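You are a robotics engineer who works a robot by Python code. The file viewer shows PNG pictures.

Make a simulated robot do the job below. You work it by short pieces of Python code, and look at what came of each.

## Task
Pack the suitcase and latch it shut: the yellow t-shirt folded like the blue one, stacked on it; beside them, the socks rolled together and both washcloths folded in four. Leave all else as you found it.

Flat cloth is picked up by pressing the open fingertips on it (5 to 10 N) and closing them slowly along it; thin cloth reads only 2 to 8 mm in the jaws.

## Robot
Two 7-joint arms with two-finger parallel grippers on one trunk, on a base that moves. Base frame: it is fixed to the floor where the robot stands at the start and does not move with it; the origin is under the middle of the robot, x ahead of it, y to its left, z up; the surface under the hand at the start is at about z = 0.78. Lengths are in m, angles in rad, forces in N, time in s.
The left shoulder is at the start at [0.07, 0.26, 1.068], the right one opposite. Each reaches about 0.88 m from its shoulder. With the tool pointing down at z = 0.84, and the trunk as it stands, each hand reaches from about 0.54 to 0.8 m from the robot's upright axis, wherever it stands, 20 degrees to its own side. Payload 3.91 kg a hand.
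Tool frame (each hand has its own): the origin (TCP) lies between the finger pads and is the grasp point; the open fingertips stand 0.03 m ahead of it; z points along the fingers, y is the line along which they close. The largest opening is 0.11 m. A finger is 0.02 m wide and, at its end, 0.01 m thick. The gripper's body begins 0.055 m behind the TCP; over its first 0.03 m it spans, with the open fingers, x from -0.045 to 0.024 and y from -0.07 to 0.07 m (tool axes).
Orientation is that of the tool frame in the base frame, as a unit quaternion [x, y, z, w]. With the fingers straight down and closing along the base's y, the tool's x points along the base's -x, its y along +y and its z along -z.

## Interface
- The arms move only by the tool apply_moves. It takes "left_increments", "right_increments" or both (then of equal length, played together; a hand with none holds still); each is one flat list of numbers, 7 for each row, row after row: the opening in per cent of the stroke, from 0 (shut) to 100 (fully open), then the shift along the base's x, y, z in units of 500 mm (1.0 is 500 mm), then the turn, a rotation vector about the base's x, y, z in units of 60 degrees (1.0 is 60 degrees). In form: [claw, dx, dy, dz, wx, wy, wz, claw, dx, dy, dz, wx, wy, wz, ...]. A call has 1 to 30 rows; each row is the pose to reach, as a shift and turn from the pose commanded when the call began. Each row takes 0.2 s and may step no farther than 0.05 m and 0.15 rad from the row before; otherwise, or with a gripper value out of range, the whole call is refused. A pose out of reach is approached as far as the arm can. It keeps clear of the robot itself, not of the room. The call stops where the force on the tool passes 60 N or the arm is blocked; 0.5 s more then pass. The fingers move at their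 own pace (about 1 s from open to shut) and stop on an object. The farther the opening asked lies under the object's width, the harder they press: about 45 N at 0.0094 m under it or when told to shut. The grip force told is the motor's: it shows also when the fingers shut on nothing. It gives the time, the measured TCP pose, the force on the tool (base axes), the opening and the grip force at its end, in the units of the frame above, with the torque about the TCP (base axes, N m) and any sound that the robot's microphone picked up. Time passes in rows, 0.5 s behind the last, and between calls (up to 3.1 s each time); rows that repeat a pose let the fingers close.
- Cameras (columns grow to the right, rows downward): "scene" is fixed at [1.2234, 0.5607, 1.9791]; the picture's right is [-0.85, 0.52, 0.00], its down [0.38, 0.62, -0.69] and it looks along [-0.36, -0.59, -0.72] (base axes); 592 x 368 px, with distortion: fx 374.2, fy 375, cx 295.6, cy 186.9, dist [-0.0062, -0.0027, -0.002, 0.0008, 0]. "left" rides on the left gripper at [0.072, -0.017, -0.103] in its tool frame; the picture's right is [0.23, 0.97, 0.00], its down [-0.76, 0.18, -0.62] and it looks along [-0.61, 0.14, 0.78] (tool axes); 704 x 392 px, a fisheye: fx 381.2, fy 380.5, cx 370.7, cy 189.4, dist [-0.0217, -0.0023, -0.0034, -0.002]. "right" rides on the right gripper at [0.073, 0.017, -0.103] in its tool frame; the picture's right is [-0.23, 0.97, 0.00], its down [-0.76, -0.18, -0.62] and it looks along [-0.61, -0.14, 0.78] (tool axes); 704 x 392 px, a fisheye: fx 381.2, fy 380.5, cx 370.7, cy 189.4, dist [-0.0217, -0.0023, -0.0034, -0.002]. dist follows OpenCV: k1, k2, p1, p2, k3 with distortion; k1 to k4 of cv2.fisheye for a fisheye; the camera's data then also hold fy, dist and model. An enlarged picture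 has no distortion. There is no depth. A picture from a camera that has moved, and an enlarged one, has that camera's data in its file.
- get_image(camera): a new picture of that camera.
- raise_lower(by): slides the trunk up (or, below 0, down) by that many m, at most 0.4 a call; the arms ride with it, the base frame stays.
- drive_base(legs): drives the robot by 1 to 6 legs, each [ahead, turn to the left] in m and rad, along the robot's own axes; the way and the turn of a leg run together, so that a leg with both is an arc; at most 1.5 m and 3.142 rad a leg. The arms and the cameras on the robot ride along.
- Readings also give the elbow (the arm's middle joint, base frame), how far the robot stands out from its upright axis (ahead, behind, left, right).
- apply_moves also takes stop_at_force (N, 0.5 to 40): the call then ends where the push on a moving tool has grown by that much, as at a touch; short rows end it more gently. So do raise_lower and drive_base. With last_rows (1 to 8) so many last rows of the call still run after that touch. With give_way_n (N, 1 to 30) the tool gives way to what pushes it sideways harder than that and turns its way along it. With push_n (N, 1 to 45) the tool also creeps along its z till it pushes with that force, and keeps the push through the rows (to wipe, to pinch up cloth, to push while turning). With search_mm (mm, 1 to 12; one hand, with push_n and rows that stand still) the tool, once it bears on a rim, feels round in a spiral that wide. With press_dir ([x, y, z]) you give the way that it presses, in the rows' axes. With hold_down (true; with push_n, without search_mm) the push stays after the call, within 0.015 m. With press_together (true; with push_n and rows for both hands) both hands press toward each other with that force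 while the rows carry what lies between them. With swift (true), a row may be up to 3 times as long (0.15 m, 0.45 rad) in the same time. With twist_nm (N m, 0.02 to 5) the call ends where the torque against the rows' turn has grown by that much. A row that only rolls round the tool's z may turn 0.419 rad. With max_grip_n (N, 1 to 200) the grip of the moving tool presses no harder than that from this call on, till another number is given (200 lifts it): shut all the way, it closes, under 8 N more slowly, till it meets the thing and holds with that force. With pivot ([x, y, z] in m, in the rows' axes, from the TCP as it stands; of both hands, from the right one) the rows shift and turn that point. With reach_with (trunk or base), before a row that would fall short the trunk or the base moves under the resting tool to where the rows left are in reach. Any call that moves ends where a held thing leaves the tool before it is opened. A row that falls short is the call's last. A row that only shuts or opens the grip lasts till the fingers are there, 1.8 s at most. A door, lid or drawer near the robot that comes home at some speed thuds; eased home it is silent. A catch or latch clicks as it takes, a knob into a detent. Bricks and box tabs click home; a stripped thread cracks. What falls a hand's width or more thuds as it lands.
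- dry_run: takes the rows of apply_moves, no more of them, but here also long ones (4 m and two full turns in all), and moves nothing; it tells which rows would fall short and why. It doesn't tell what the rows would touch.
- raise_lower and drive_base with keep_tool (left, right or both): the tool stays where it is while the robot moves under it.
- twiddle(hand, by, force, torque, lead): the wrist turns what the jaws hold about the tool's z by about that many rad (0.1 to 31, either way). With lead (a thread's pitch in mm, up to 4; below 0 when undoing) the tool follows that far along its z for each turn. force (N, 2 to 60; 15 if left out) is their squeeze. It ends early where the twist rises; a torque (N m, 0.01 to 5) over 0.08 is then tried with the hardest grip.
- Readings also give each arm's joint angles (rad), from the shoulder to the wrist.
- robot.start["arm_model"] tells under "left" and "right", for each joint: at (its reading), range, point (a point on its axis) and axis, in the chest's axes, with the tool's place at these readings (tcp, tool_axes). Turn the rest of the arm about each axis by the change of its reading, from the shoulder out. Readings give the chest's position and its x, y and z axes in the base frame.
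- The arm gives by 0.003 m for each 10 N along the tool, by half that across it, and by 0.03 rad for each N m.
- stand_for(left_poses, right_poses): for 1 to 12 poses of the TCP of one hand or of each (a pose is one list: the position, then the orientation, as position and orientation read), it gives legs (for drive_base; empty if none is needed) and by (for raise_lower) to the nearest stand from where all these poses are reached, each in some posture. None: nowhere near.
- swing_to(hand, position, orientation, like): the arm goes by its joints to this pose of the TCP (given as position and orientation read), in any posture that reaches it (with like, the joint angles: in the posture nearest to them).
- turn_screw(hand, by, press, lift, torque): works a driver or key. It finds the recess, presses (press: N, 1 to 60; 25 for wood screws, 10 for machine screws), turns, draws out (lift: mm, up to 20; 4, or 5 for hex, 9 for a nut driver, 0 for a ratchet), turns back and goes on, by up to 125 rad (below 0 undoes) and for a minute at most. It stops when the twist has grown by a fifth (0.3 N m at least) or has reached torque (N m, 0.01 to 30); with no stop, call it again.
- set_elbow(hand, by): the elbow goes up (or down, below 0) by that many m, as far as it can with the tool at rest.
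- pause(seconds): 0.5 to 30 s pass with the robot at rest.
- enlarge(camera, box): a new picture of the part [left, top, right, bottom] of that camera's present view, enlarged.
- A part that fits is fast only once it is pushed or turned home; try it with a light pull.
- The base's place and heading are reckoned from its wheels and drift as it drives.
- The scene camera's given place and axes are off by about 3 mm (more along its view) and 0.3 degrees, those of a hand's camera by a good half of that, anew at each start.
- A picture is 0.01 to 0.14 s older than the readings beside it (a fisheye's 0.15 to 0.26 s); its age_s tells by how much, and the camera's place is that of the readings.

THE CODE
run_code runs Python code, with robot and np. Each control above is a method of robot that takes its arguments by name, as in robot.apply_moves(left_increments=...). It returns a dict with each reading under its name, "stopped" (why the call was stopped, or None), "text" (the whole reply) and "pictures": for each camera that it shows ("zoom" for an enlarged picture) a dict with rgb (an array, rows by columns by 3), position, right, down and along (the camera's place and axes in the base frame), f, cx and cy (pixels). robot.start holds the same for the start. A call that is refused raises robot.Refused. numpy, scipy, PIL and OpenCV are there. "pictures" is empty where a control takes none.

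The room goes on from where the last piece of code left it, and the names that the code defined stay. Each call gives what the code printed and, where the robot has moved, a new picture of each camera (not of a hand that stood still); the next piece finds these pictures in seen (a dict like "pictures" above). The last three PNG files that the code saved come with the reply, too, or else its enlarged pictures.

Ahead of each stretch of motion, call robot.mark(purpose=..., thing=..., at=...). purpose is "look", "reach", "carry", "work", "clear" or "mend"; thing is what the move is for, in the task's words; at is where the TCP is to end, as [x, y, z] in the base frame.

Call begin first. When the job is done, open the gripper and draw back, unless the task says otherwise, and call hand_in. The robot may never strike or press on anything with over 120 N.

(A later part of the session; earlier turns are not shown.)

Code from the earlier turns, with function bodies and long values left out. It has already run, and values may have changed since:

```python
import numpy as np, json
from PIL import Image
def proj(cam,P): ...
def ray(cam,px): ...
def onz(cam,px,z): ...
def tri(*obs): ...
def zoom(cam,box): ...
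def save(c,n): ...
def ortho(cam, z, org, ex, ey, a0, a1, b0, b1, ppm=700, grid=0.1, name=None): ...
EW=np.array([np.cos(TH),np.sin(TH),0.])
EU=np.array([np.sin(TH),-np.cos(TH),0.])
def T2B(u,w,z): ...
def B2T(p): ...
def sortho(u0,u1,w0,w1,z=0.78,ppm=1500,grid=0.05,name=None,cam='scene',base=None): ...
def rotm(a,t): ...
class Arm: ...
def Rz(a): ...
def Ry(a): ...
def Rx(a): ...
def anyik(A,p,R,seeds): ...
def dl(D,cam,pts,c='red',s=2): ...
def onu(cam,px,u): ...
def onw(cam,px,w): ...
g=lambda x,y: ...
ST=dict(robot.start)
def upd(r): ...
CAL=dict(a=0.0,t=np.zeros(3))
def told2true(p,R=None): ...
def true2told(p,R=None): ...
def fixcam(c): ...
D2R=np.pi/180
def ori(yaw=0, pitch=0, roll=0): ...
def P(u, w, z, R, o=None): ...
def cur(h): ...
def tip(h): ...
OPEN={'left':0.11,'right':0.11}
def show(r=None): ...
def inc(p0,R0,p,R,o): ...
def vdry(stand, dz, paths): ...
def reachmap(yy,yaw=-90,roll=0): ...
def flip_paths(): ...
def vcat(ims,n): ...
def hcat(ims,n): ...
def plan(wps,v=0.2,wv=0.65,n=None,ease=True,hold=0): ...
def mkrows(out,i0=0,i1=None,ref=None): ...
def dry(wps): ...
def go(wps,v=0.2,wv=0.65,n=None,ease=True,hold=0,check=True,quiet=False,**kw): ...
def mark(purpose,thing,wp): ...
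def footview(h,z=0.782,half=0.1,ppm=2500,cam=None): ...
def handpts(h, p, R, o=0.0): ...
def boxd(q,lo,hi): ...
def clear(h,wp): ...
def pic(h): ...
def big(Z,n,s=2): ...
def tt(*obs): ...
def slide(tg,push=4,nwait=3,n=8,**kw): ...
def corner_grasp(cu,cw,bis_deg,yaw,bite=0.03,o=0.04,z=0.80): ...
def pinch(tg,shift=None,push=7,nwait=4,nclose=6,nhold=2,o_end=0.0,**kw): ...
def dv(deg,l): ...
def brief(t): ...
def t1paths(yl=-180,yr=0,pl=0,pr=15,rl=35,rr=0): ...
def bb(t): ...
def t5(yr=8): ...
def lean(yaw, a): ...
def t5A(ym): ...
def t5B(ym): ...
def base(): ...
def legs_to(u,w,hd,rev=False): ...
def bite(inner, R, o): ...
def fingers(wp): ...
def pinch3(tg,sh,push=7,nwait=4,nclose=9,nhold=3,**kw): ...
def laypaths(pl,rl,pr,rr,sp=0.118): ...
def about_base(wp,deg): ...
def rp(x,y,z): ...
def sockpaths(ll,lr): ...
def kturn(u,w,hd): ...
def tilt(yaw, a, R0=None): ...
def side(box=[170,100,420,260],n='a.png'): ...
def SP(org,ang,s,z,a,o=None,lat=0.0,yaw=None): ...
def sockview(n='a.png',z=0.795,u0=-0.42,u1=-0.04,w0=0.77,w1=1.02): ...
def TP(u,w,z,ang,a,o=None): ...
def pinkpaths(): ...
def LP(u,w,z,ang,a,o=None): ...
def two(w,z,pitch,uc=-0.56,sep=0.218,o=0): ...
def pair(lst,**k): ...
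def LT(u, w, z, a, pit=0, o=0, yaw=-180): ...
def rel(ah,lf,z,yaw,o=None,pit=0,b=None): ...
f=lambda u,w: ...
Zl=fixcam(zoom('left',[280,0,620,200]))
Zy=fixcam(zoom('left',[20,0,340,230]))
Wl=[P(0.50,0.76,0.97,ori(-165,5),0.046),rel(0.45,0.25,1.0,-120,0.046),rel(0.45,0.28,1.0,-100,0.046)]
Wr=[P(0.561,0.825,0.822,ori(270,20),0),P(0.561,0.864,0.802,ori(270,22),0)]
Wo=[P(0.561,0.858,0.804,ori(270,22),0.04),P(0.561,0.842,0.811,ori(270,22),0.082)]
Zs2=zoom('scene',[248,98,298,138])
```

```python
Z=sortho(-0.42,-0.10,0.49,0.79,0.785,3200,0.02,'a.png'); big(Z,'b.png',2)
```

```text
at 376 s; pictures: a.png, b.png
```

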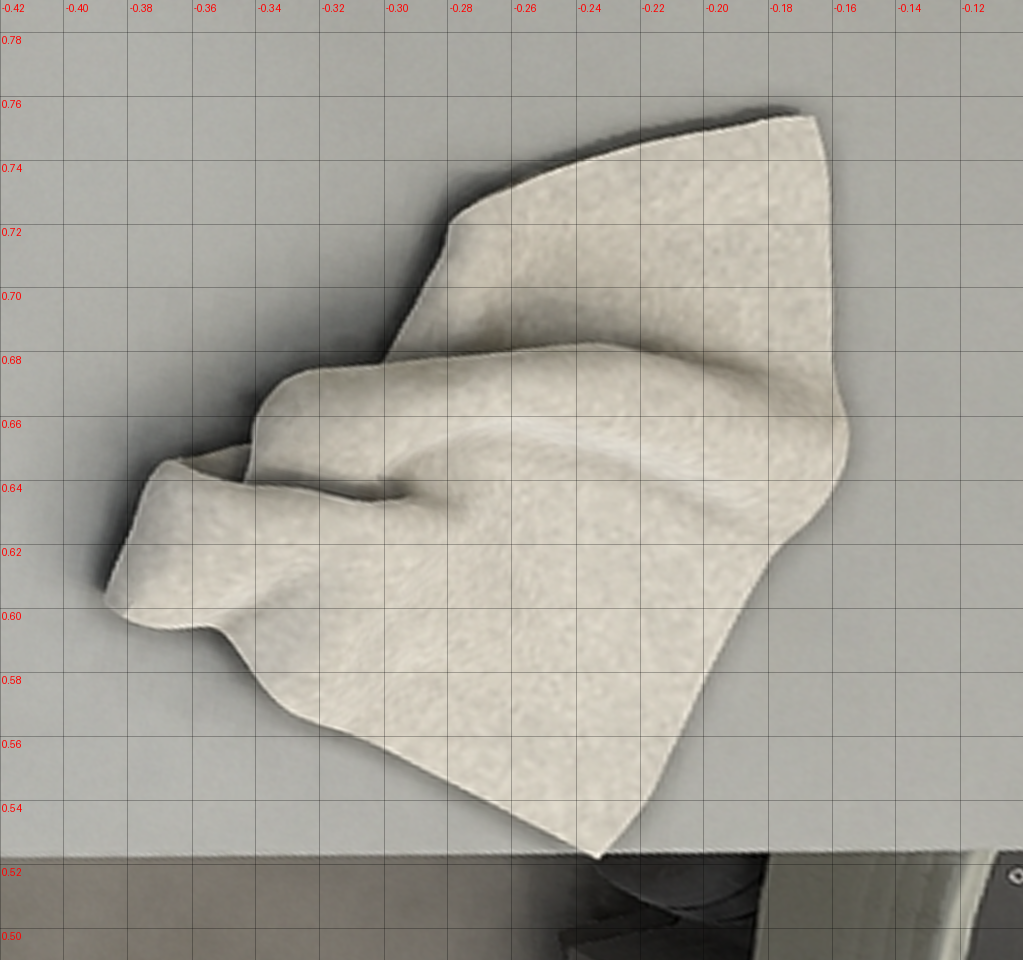

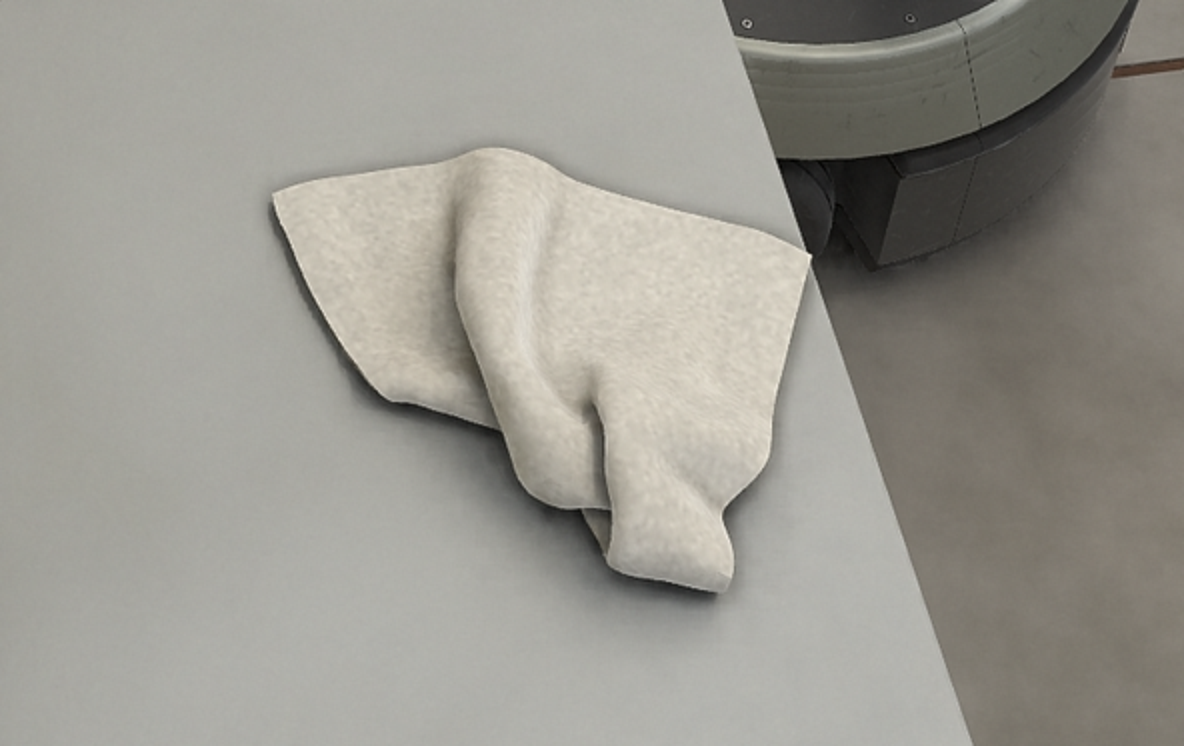

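```python
def two2(S,beta,d,z,pitch,sep=0.222,o=0,lat=0.0):
    f=np.array([-np.sin(beta*D2R),np.cos(beta*D2R)]); rt=np.array([np.cos(beta*D2R),np.sin(beta*D2R)])
    c=np.array(S[:2])+d*f+lat*rt; M=Rz(beta*D2R)
    return P(*(c-sep/2*rt),z,M@ori(-90,pitch),o),P(*(c+sep/2*rt),z,M@ori(90,pitch),o)
def pair2(S,beta,lst,**k):
    x=[two2(S,beta,*a,**k) for a in lst]; return dict(left=[a[0] for a in x],right=[a[1] for a in x])
gA=P(-0.1704,0.7364,0.785,ori(186),0.046); gB=P(-0.227,0.543,0.785,ori(-26),0.044)
for S,beta in [((0.12,0.30,35),27),((0.10,0.30,35),25),((0.10,0.28,32),22),((0.08,0.28,30),22),((0.14,0.32,40),30)]:
    W=pair2(S,beta,[(0.42,1.05,-5),(0.31,1.04,-18),(0.42,0.96,-10),(0.55,0.86,0),(0.65,0.81,10),(0.53,0.87,14),(0.42,0.80,30),(0.39,0.797,18)])
    W['left']=[gB]+W['left']; W['right']=[gA]+W['right']
    print(S,beta,bb(vdry(S,0.222,W)['text']))
```

```text
(0.12, 0.3, 35) 27 right : row 2, 3, 4, 5, 6, 7, 8, 9 (row 2: joint 3, 7 at its end; short by 0.092 m and 1.414 rad)
(0.1, 0.3, 35) 25 right : row 2, 3, 4, 5, 6, 7, 8, 9 (row 2: joint 3, 7 at its end; short by 0.091 m and 1.414 rad)
(0.1, 0.28, 32) 22 right : row 2, 3, 4, 5, 6, 7, 8, 9 (row 2: joint 3, 7 at its end; short by 0.096 m and 1.396 rad)
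(0.08, 0.28, 30) 22 right : row 2, 3, 4, 5, 6, 7, 8, 9 (row 2: joint 3, 7 at its end; short by 0.093 m and 1.414 rad)
(0.14, 0.32, 40) 30 right : row 2, 3, 4, 5, 6, 7, 8, 9 (row 2: joint 3, 7 at its end; short by 0.09 m and 1.414 rad)
at 376 s; pictures: scene
```

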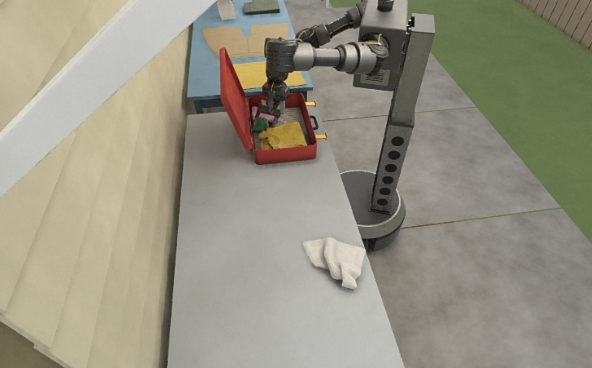

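```python
Wr=[P(0.561,0.818,0.872,ori(270,20),0.085),P(0.61,0.76,0.945,ori(235,10),0.07),rel(0.47,-0.14,0.97,151,0.046)]
Wl=[rel(0.45,0.28,1.0,-98,0.046),rel(0.43,0.25,0.99,-85,0.046),rel(0.40,0.17,0.97,-61,0.044)]
print(bb(dry(dict(left=Wl,right=Wr))))
mark('clear','socks',Wr[-1])
r=go(dict(left=Wl,right=Wr),v=0.16,wv=0.7)
Zs2=zoom('scene',[248,98,298,138]); big(Zs2,'b.png',2)
for S,beta in [((0.12,0.30,35),27),((0.10,0.30,35),25),((0.10,0.28,32),22),((0.08,0.28,30),22),((0.14,0.32,40),30)]:
    W=pair2(S,beta,[(0.42,1.05,-5),(0.31,1.04,-18),(0.42,0.96,-10),(0.55,0.86,0),(0.65,0.81,10),(0.53,0.87,14),(0.42,0.80,30),(0.39,0.797,18)])
    W['left']=[gB]+W['left']; W['right']=[gA]+W['right']
    print(S,beta,bb(vdry(S,0.222,W)['text']))
```

```text
every row is in reach
rows 22
left tip [0.4857 0.6959 0.97  ] zdir [ 0.  0. -1.] F [ 0.1 -0.1  0.2] w 0.0442 gf 0.1 q [ 1.79  0.4  -1.99  2.25 -1.19 -0.05  2.3 ]
right tip [0.8    0.6518 0.9698] zdir [-0.  0. -1.] F [ 0.2 -0.1 -0.3] w 0.0465 gf 0.1 q [ 1.78  0.34 -1.98  1.96 -1.18  0.05  0.53]
t 380.8 base [0.5027 0.2616] head -20.8 chest z 1.2909
(0.12, 0.3, 35) 27 every row is in reach
(0.1, 0.3, 35) 25 every row is in reach
(0.1, 0.28, 32) 22 every row is in reach
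(0.08, 0.28, 30) 22 every row is in reach
(0.14, 0.32, 40) 30 every row is in reach
at 381 s; pictures: scene, right, left, b.png
```

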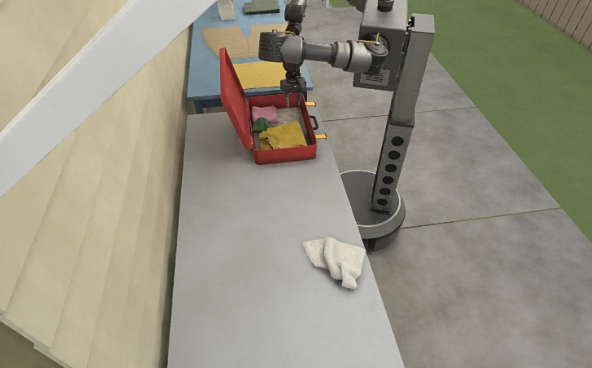

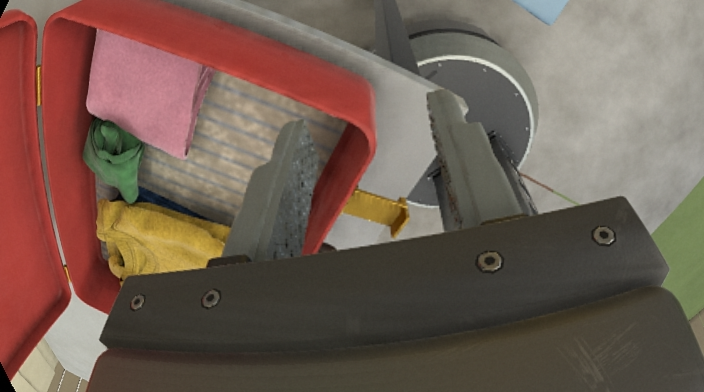

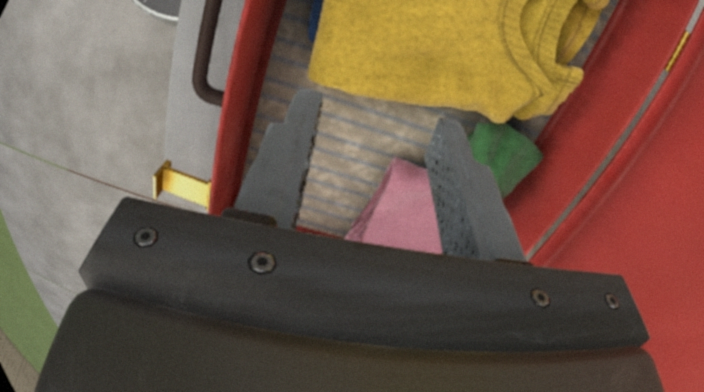

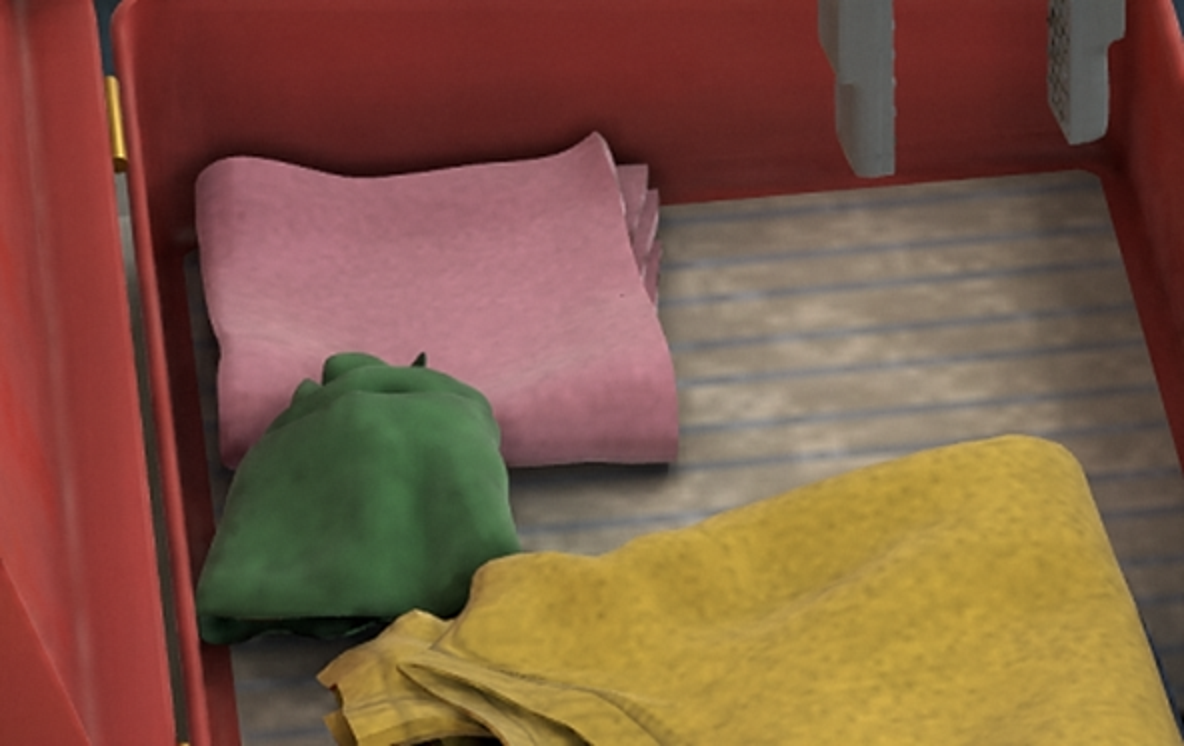

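```python
Za=fixcam(zoom('right',[60,90,200,230])); Zb=fixcam(zoom('right',[70,170,250,300]))
hcat([Image.fromarray(Za['rgb']),Image.fromarray(Zb['rgb'])],'a.png')
Zc=fixcam(zoom('left',[280,0,620,220])); save(Zc,'b.png')
```

```text
at 381 s; pictures: a.png, b.png
```

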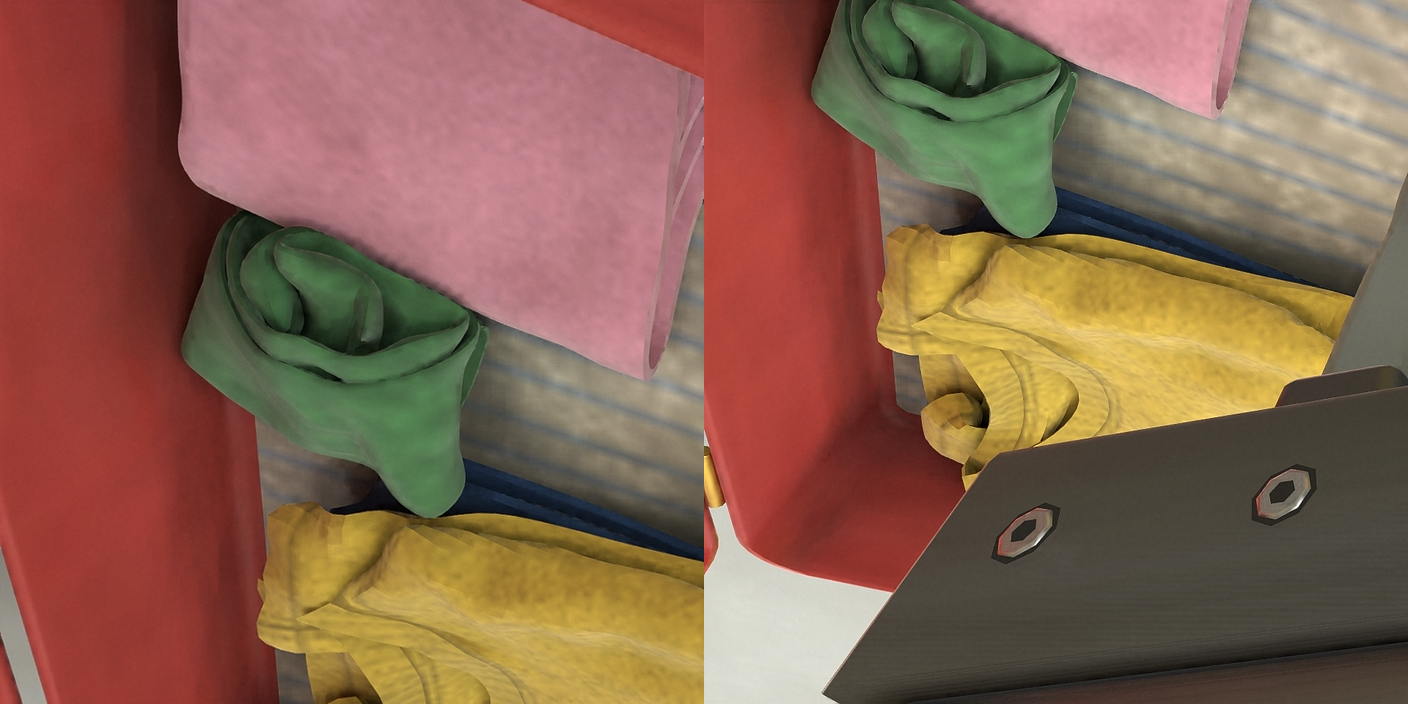

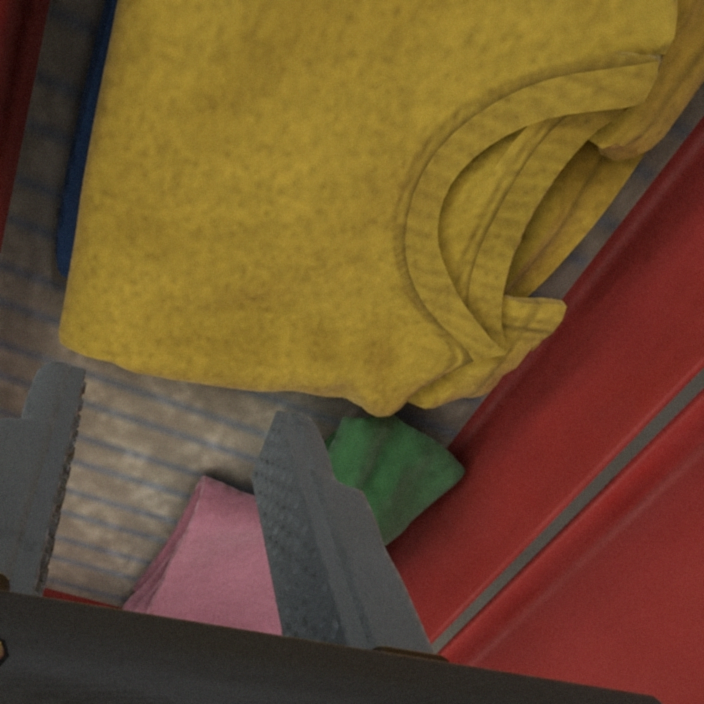

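```python
mark('reach','white washcloth',gA)
L=legs_to(0.135,0.31,38); print(L)
r=upd(robot.drive_base(legs=L)); show(r)
cl=pic('left'); cr=pic('right')
ims=[ortho(c,0.785,[0,0],EU,EW,-0.42,-0.10,0.49,0.79,ppm=2000,grid=0.02) for c in(cl,cr)]
hcat(ims,'b.png')
```

```text
[[0.0, 1.8020304872234973], [0.37091348068919316, 0.0], [0.0, -0.7765944225543335]]
left tip [-0.2469  0.5344  0.97  ] zdir [ 0.  0. -1.] F [0.1 0.2 0.2] w 0.0442 gf 0.2 q [ 1.78  0.4  -1.99  2.25 -1.19 -0.05  2.3 ]
right tip [-0.0425  0.7785  0.9695] zdir [-0. -0. -1.] F [ 0.2 -0.4 -0.2] w 0.0465 gf 0.0 q [ 1.77  0.34 -1.98  1.96 -1.18  0.05  0.52]
t 389.7 base [0.1278 0.3179] head 37.3 chest z 1.2909
at 390 s; pictures: scene, right, left, b.png
```

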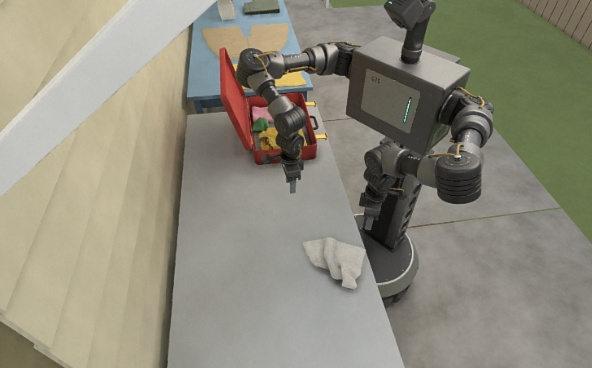

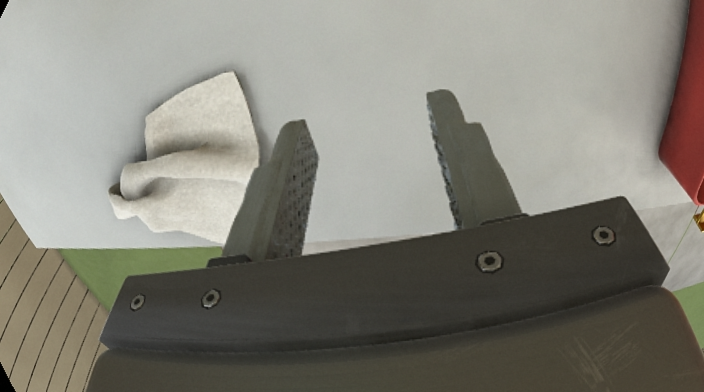

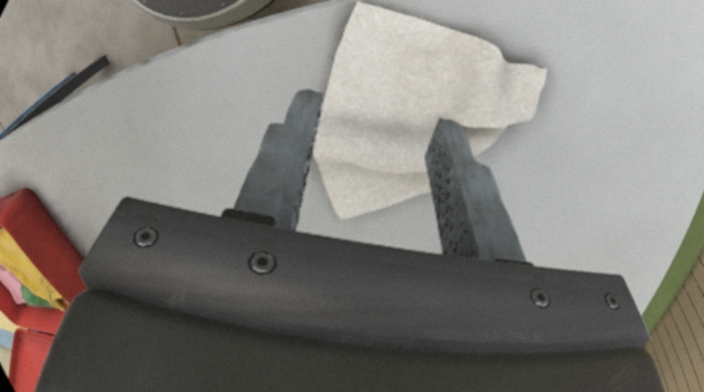

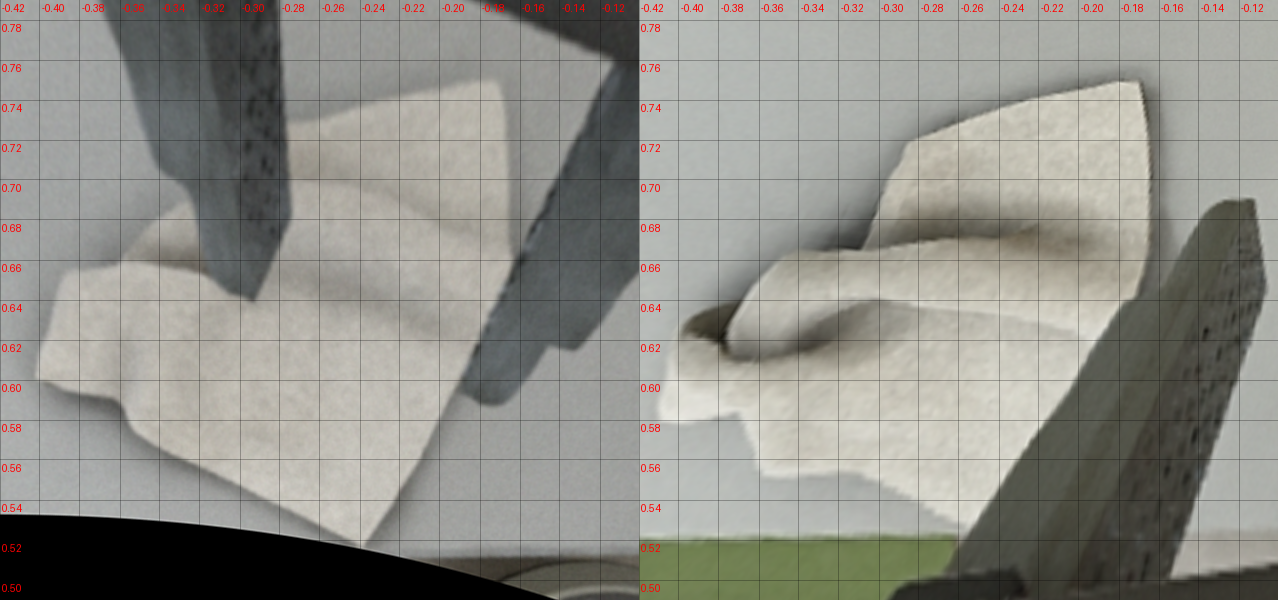

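```python
CAL['t']=CAL['t']+T2B(0.005,0.005,0)
W=dict(left=[P(-0.232,0.542,0.88,ori(-25),0.044),P(-0.227,0.543,0.803,ori(-26),0.044)],right=[P(-0.14,0.745,0.87,ori(186),0.046),P(-0.1704,0.7364,0.803,ori(186),0.046)])
print(bb(dry(W)))
mark('reach','white washcloth',gA)
r=go(W,v=0.17)
hcat([footview('left',0.785),footview('right',0.785)],'a.png')
```

```text
every row is in reach
rows 9
left tip [-0.2268  0.5424  0.8031] zdir [-0. -0. -1.] F [ 0.1 -0.1  0.2] w 0.0442 gf 0.1 q [ 1.41  0.32 -2.13  1.94 -1.04 -0.35  2.04]
right tip [-0.1706  0.7367  0.8024] zdir [-0.  0. -1.] F [ 0.1 -0.2 -0.2] w 0.0465 gf 0.2 q [ 1.42 -0.09 -2.1   1.23 -1.03  0.02  0.34]
t 391.9 base [0.1328 0.3229] head 37.3 chest z 1.2917
at 392 s; pictures: scene, right, left, a.png
```

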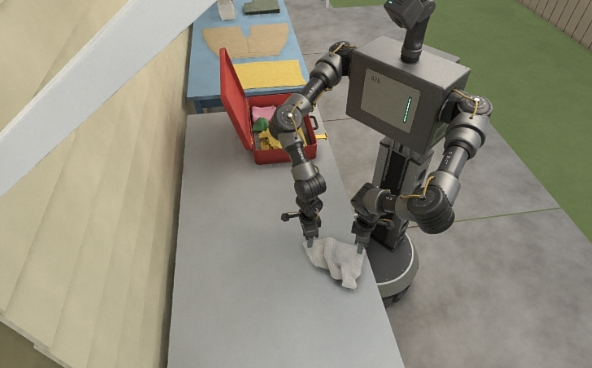

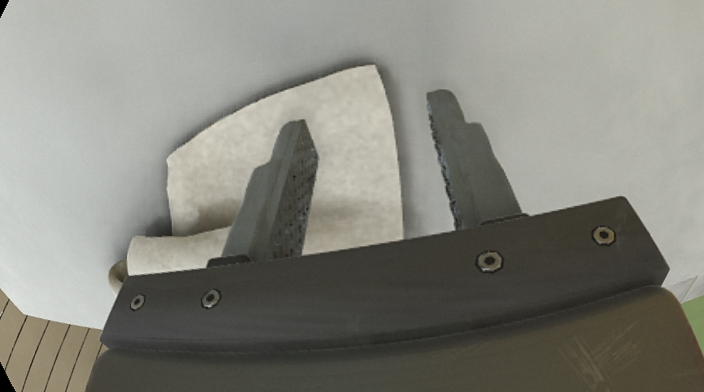

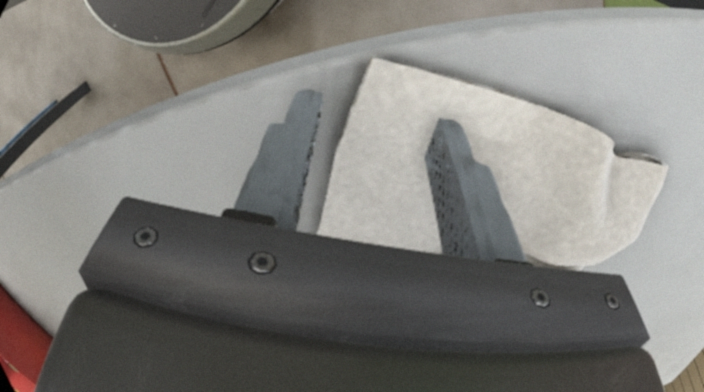

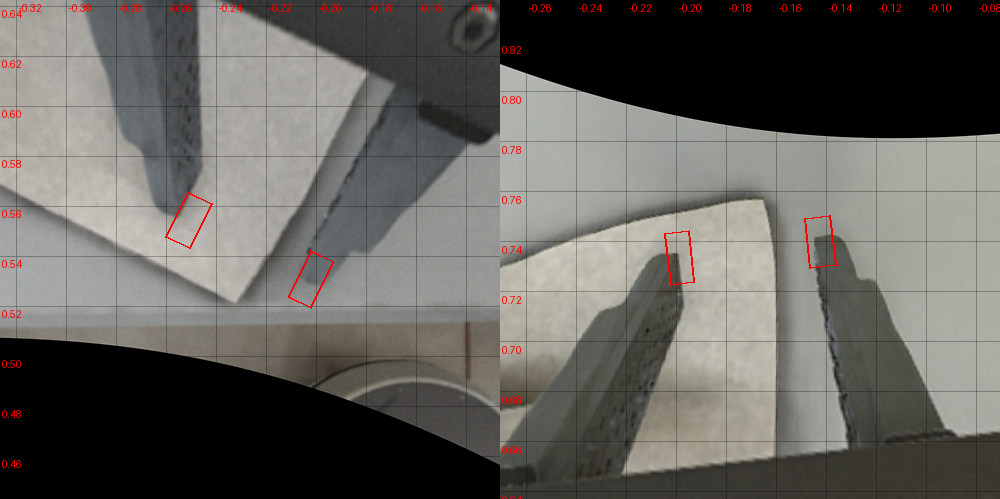

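```python
tg=dict(left=P(-0.2255,0.5425,0.786,ori(-26),0.044),right=P(-0.1704,0.738,0.786,ori(186),0.046))
r=pinch3(tg,dict(left=(*dv(154,0.018),0),right=(*dv(186,0.018),0)),nhold=5)
S=base(); beta=28
if min(ST['left_width'],ST['right_width'])>0.0015 and max(ST['left_width'],ST['right_width'])<0.006:
    def pr(c,ang,z,sep,dy=0):
        rt=np.array(dv(ang,1)); c=np.array(c)
        return P(*(c-sep/2*rt),z,ori(ang-90-dy),0),P(*(c+sep/2*rt),z,ori(ang+90+dy),0)
    e=two2(S,beta,0.40,1.055,-5,sep=0.222)
    x=[pr((-0.21,0.645),73,0.86,0.205,10),pr((-0.16,0.66),55,0.97,0.215,3),e]
    W=dict(left=[a[0] for a in x],right=[a[1] for a in x])
    mark('work','white washcloth',e[1])
    r=go(W,v=0.16,wv=0.5)
Z=zoom('scene',[255,150,375,260]); big(Z,'b.png',2)
```

```text
left tip [-0.2398  0.5507  0.7832] zdir [-0.    0.01 -1.  ] F [ 1.2 -0.3  7.9] w 0.0056 gf 6.1 q [ 1.37  0.33 -2.13  1.85 -1.   -0.35  1.93]
right tip [-0.1869  0.736   0.7833] zdir [-0.  0. -1.] F [0.9 0.  4.6] w 0.0059 gf 8.3 q [ 1.36 -0.16 -2.13  1.07 -1.02  0.06  0.28]
t 396.3 base [0.1328 0.3229] head 37.3 chest z 1.2917
rows 15
left tip [-0.1544  0.6247  1.0523] zdir [ 0.04 -0.08 -1.  ] F [ 0.7  0.3 -0.3] w 0.003 gf 45.6 q [ 1.92  0.11 -1.82  1.96 -1.23  0.33  1.69]
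right tip [0.0418 0.7285 1.0526] zdir [ 0.04 -0.08 -1.  ] F [-0.6 -0.6 -0.6] w 0.0053 gf 5.8 q [ 1.97  0.48 -1.89  2.33 -1.19  0.25  2.01]
t 399.7 base [0.1328 0.3229] head 37.3 chest z 1.2909
at 400 s; pictures: scene, right, left, b.png
```

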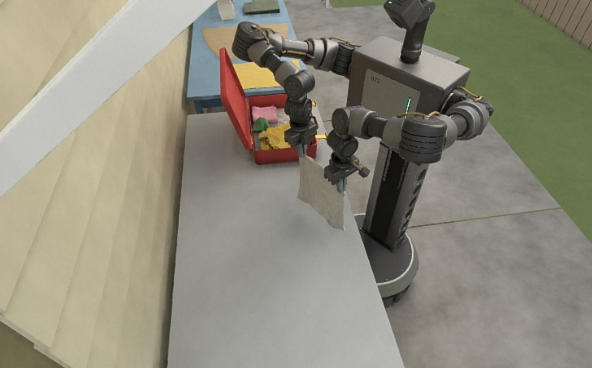

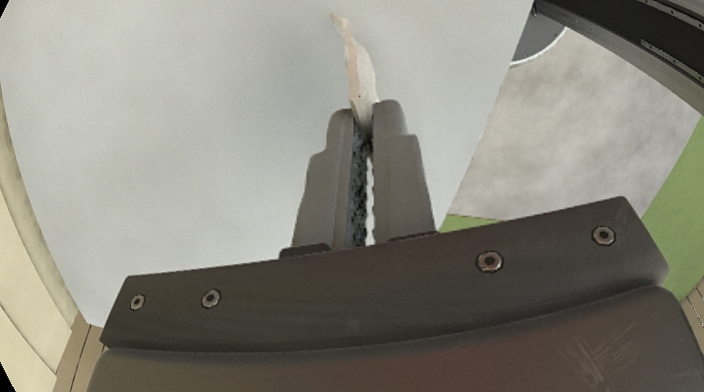

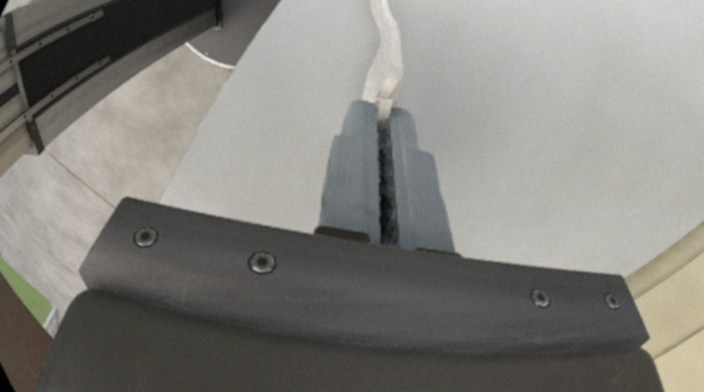

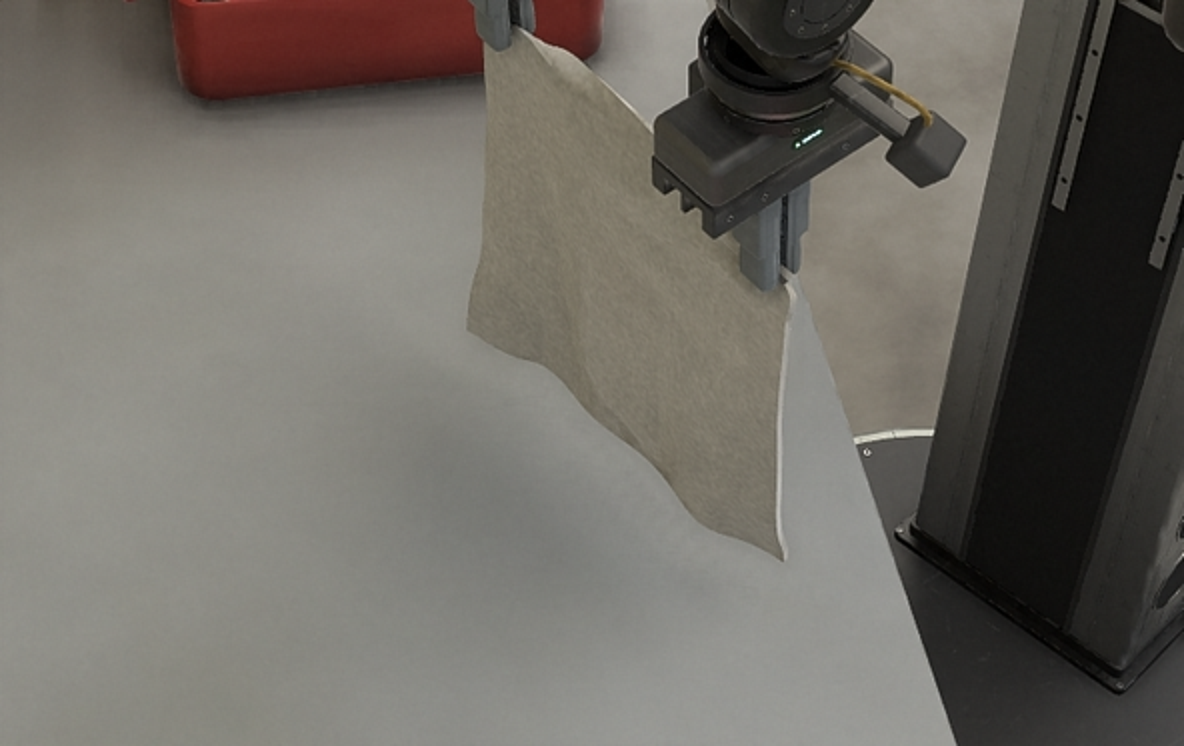

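```python
W=pair2(S,beta,[(0.355,1.035,-10),(0.42,0.985,-8),(0.55,0.875,0),(0.655,0.81,10)],sep=0.219)
print(bb(dry(W)))
mark('work','white washcloth',W['right'][-1])
r=go(W,v=0.13,max_grip_n=200)
cl=pic('left'); cr=pic('right')
FW=np.array([-np.sin(beta*D2R),np.cos(beta*D2R)]); RT=np.array([np.cos(beta*D2R),np.sin(beta*D2R)])
ORG=T2B(S[0],S[1],0)[:2]; EX=T2B(*RT,0); EY=T2B(*FW,0)
def lo(c,z,a0,a1,b0,b1,ppm=2000,name=None): return ortho(c,z,ORG,EX,EY,a0,a1,b0,b1,ppm=ppm,grid=0.02,name=name)
Z=zoom('scene',[250,185,360,270]); big(Z,'b.png',2)
lo(Z,0.785,-0.18,0.18,0.36,0.72,2200,'a.png')
hcat([lo(c,0.785,-0.18,0.18,0.36,0.72,1600) for c in(cl,cr)],'c.png')
```

```text
every row is in reach
rows 18
left tip [-0.2717  0.8492  0.81  ] zdir [-0.08  0.15 -0.99] F [ 0.4 -0.   0.1] w 0.0026 gf 44.9 q [ 1.31 -0.37 -2.43  0.34 -0.87  0.45  0.88]
right tip [-0.0781  0.9525  0.8097] zdir [-0.08  0.15 -0.99] F [-0.2  0.1 -0.4] w 0.0053 gf 5.1 q [ 1.45  0.29 -2.13  1.19 -0.9  -0.06  1.13]
t 407.2 base [0.1328 0.3229] head 37.3 chest z 1.2912
at 407 s; pictures: scene, right, left, b.png, a.png, c.png
```

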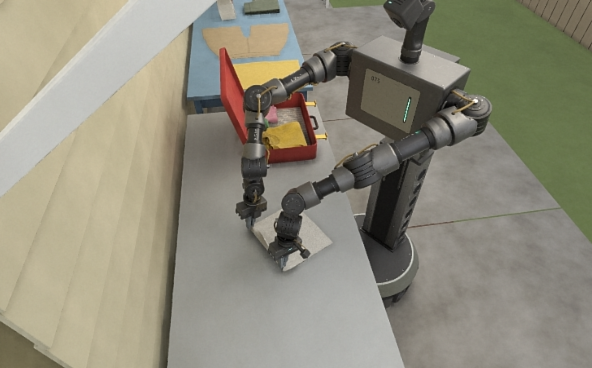

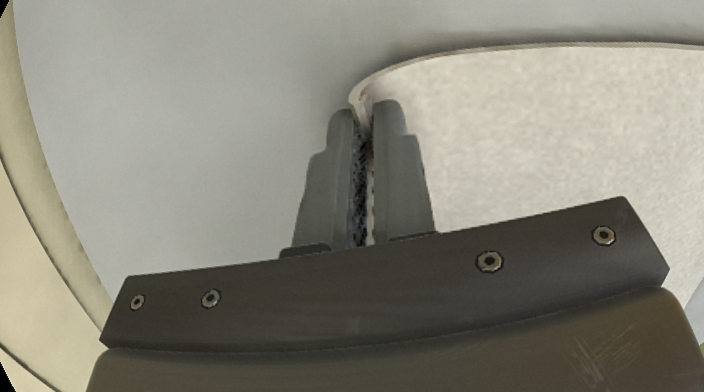

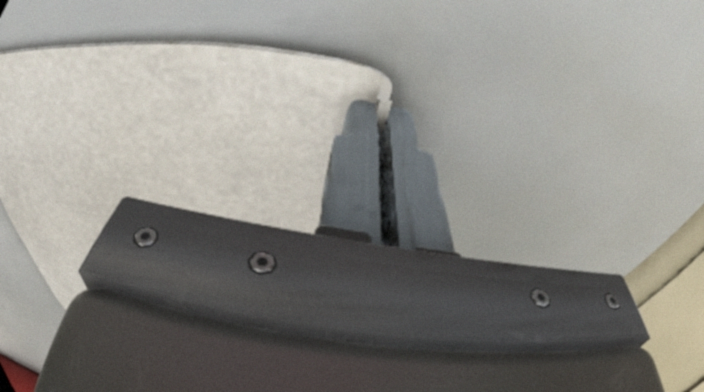

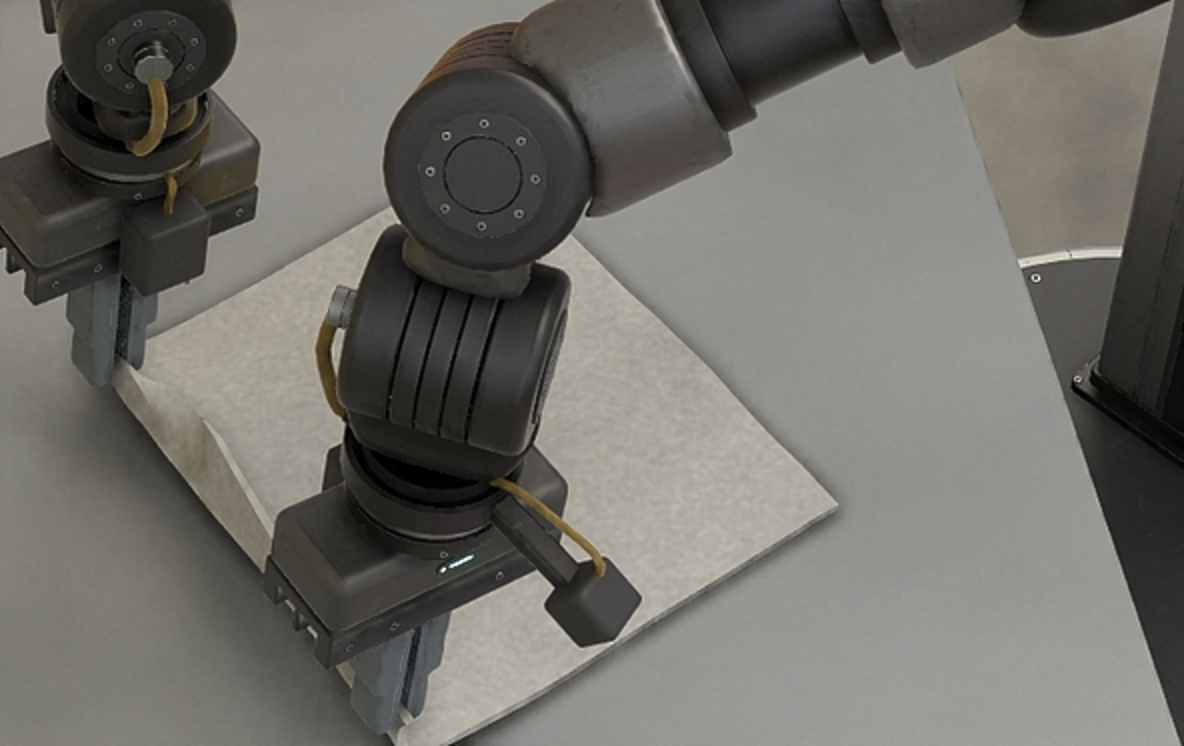

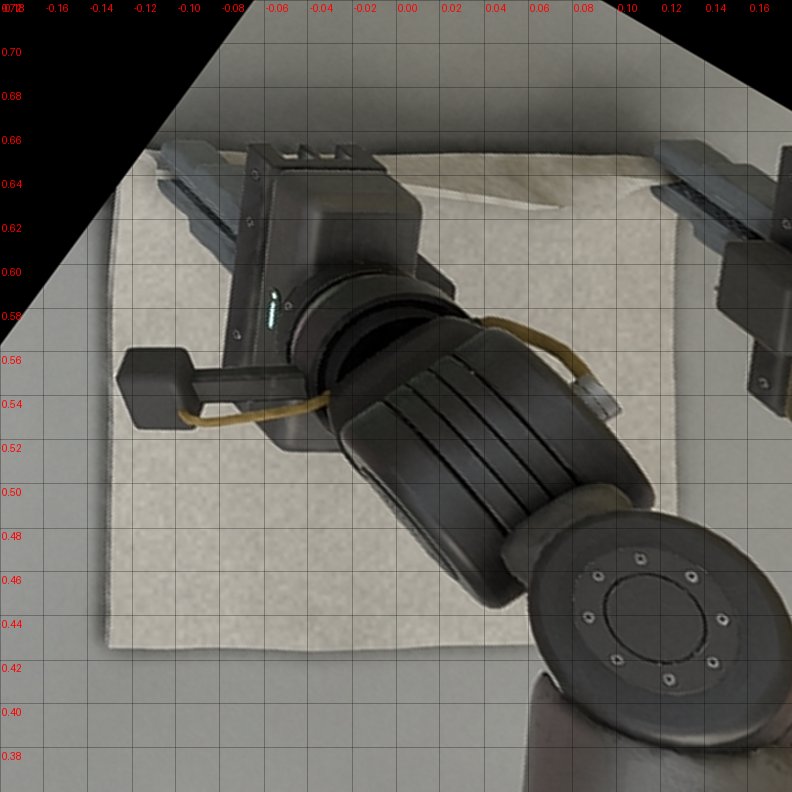

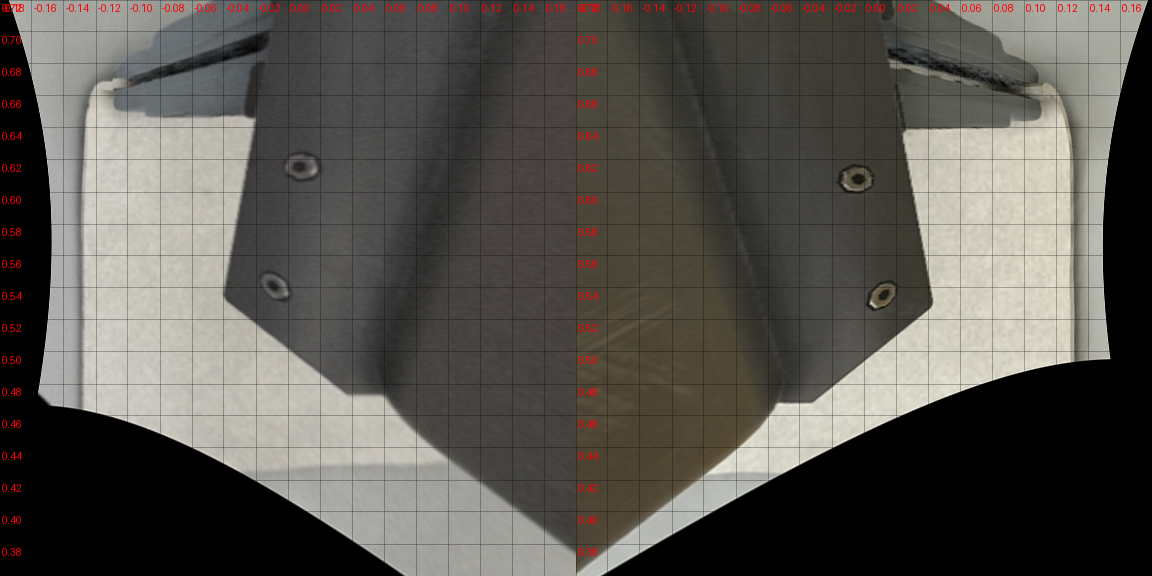

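```python
b0,b1=0.655,0.446
seq=[(0.08,0.836,10),(0.27,0.862,11),(0.5,0.87,14),(0.76,0.857,22),(0.97,0.826,28),(1.015,0.81,30),(1.0,0.799,30)]
W=pair2(S,beta,[(b0+(b1-b0)*s,z,p) for s,z,p in seq],sep=0.219,lat=-0.001)
print(bb(dry(W)))
mark('work','white washcloth',W['right'][-1])
r=go(W,v=0.085,wv=0.5)
cl=pic('left'); cr=pic('right')
Z=zoom('scene',[260,185,350,265]); big(Z,'b.png',2)
hcat([lo(c,0.787,-0.18,0.18,0.38,0.62,1800) for c in(cl,cr)],'c.png')
```

```text
every row is in reach
rows 19
left tip [-0.1742  0.6644  0.7991] zdir [-0.24  0.44 -0.86] F [ 0.5  0.  -0.1] w 0.0026 gf 45.1 q [ 1.31  0.01 -2.15  1.82 -1.1  -0.92  1.65]
right tip [0.0194 0.7673 0.7991] zdir [-0.23  0.45 -0.87] F [-0.7  0.8  0.1] w 0.0053 gf 5.2 q [ 1.37  0.11 -2.38  2.06 -1.29 -0.99  2.3 ]
t 411.7 base [0.1328 0.3229] head 37.3 chest z 1.2907
at 412 s; pictures: scene, right, left, b.png, c.png
```

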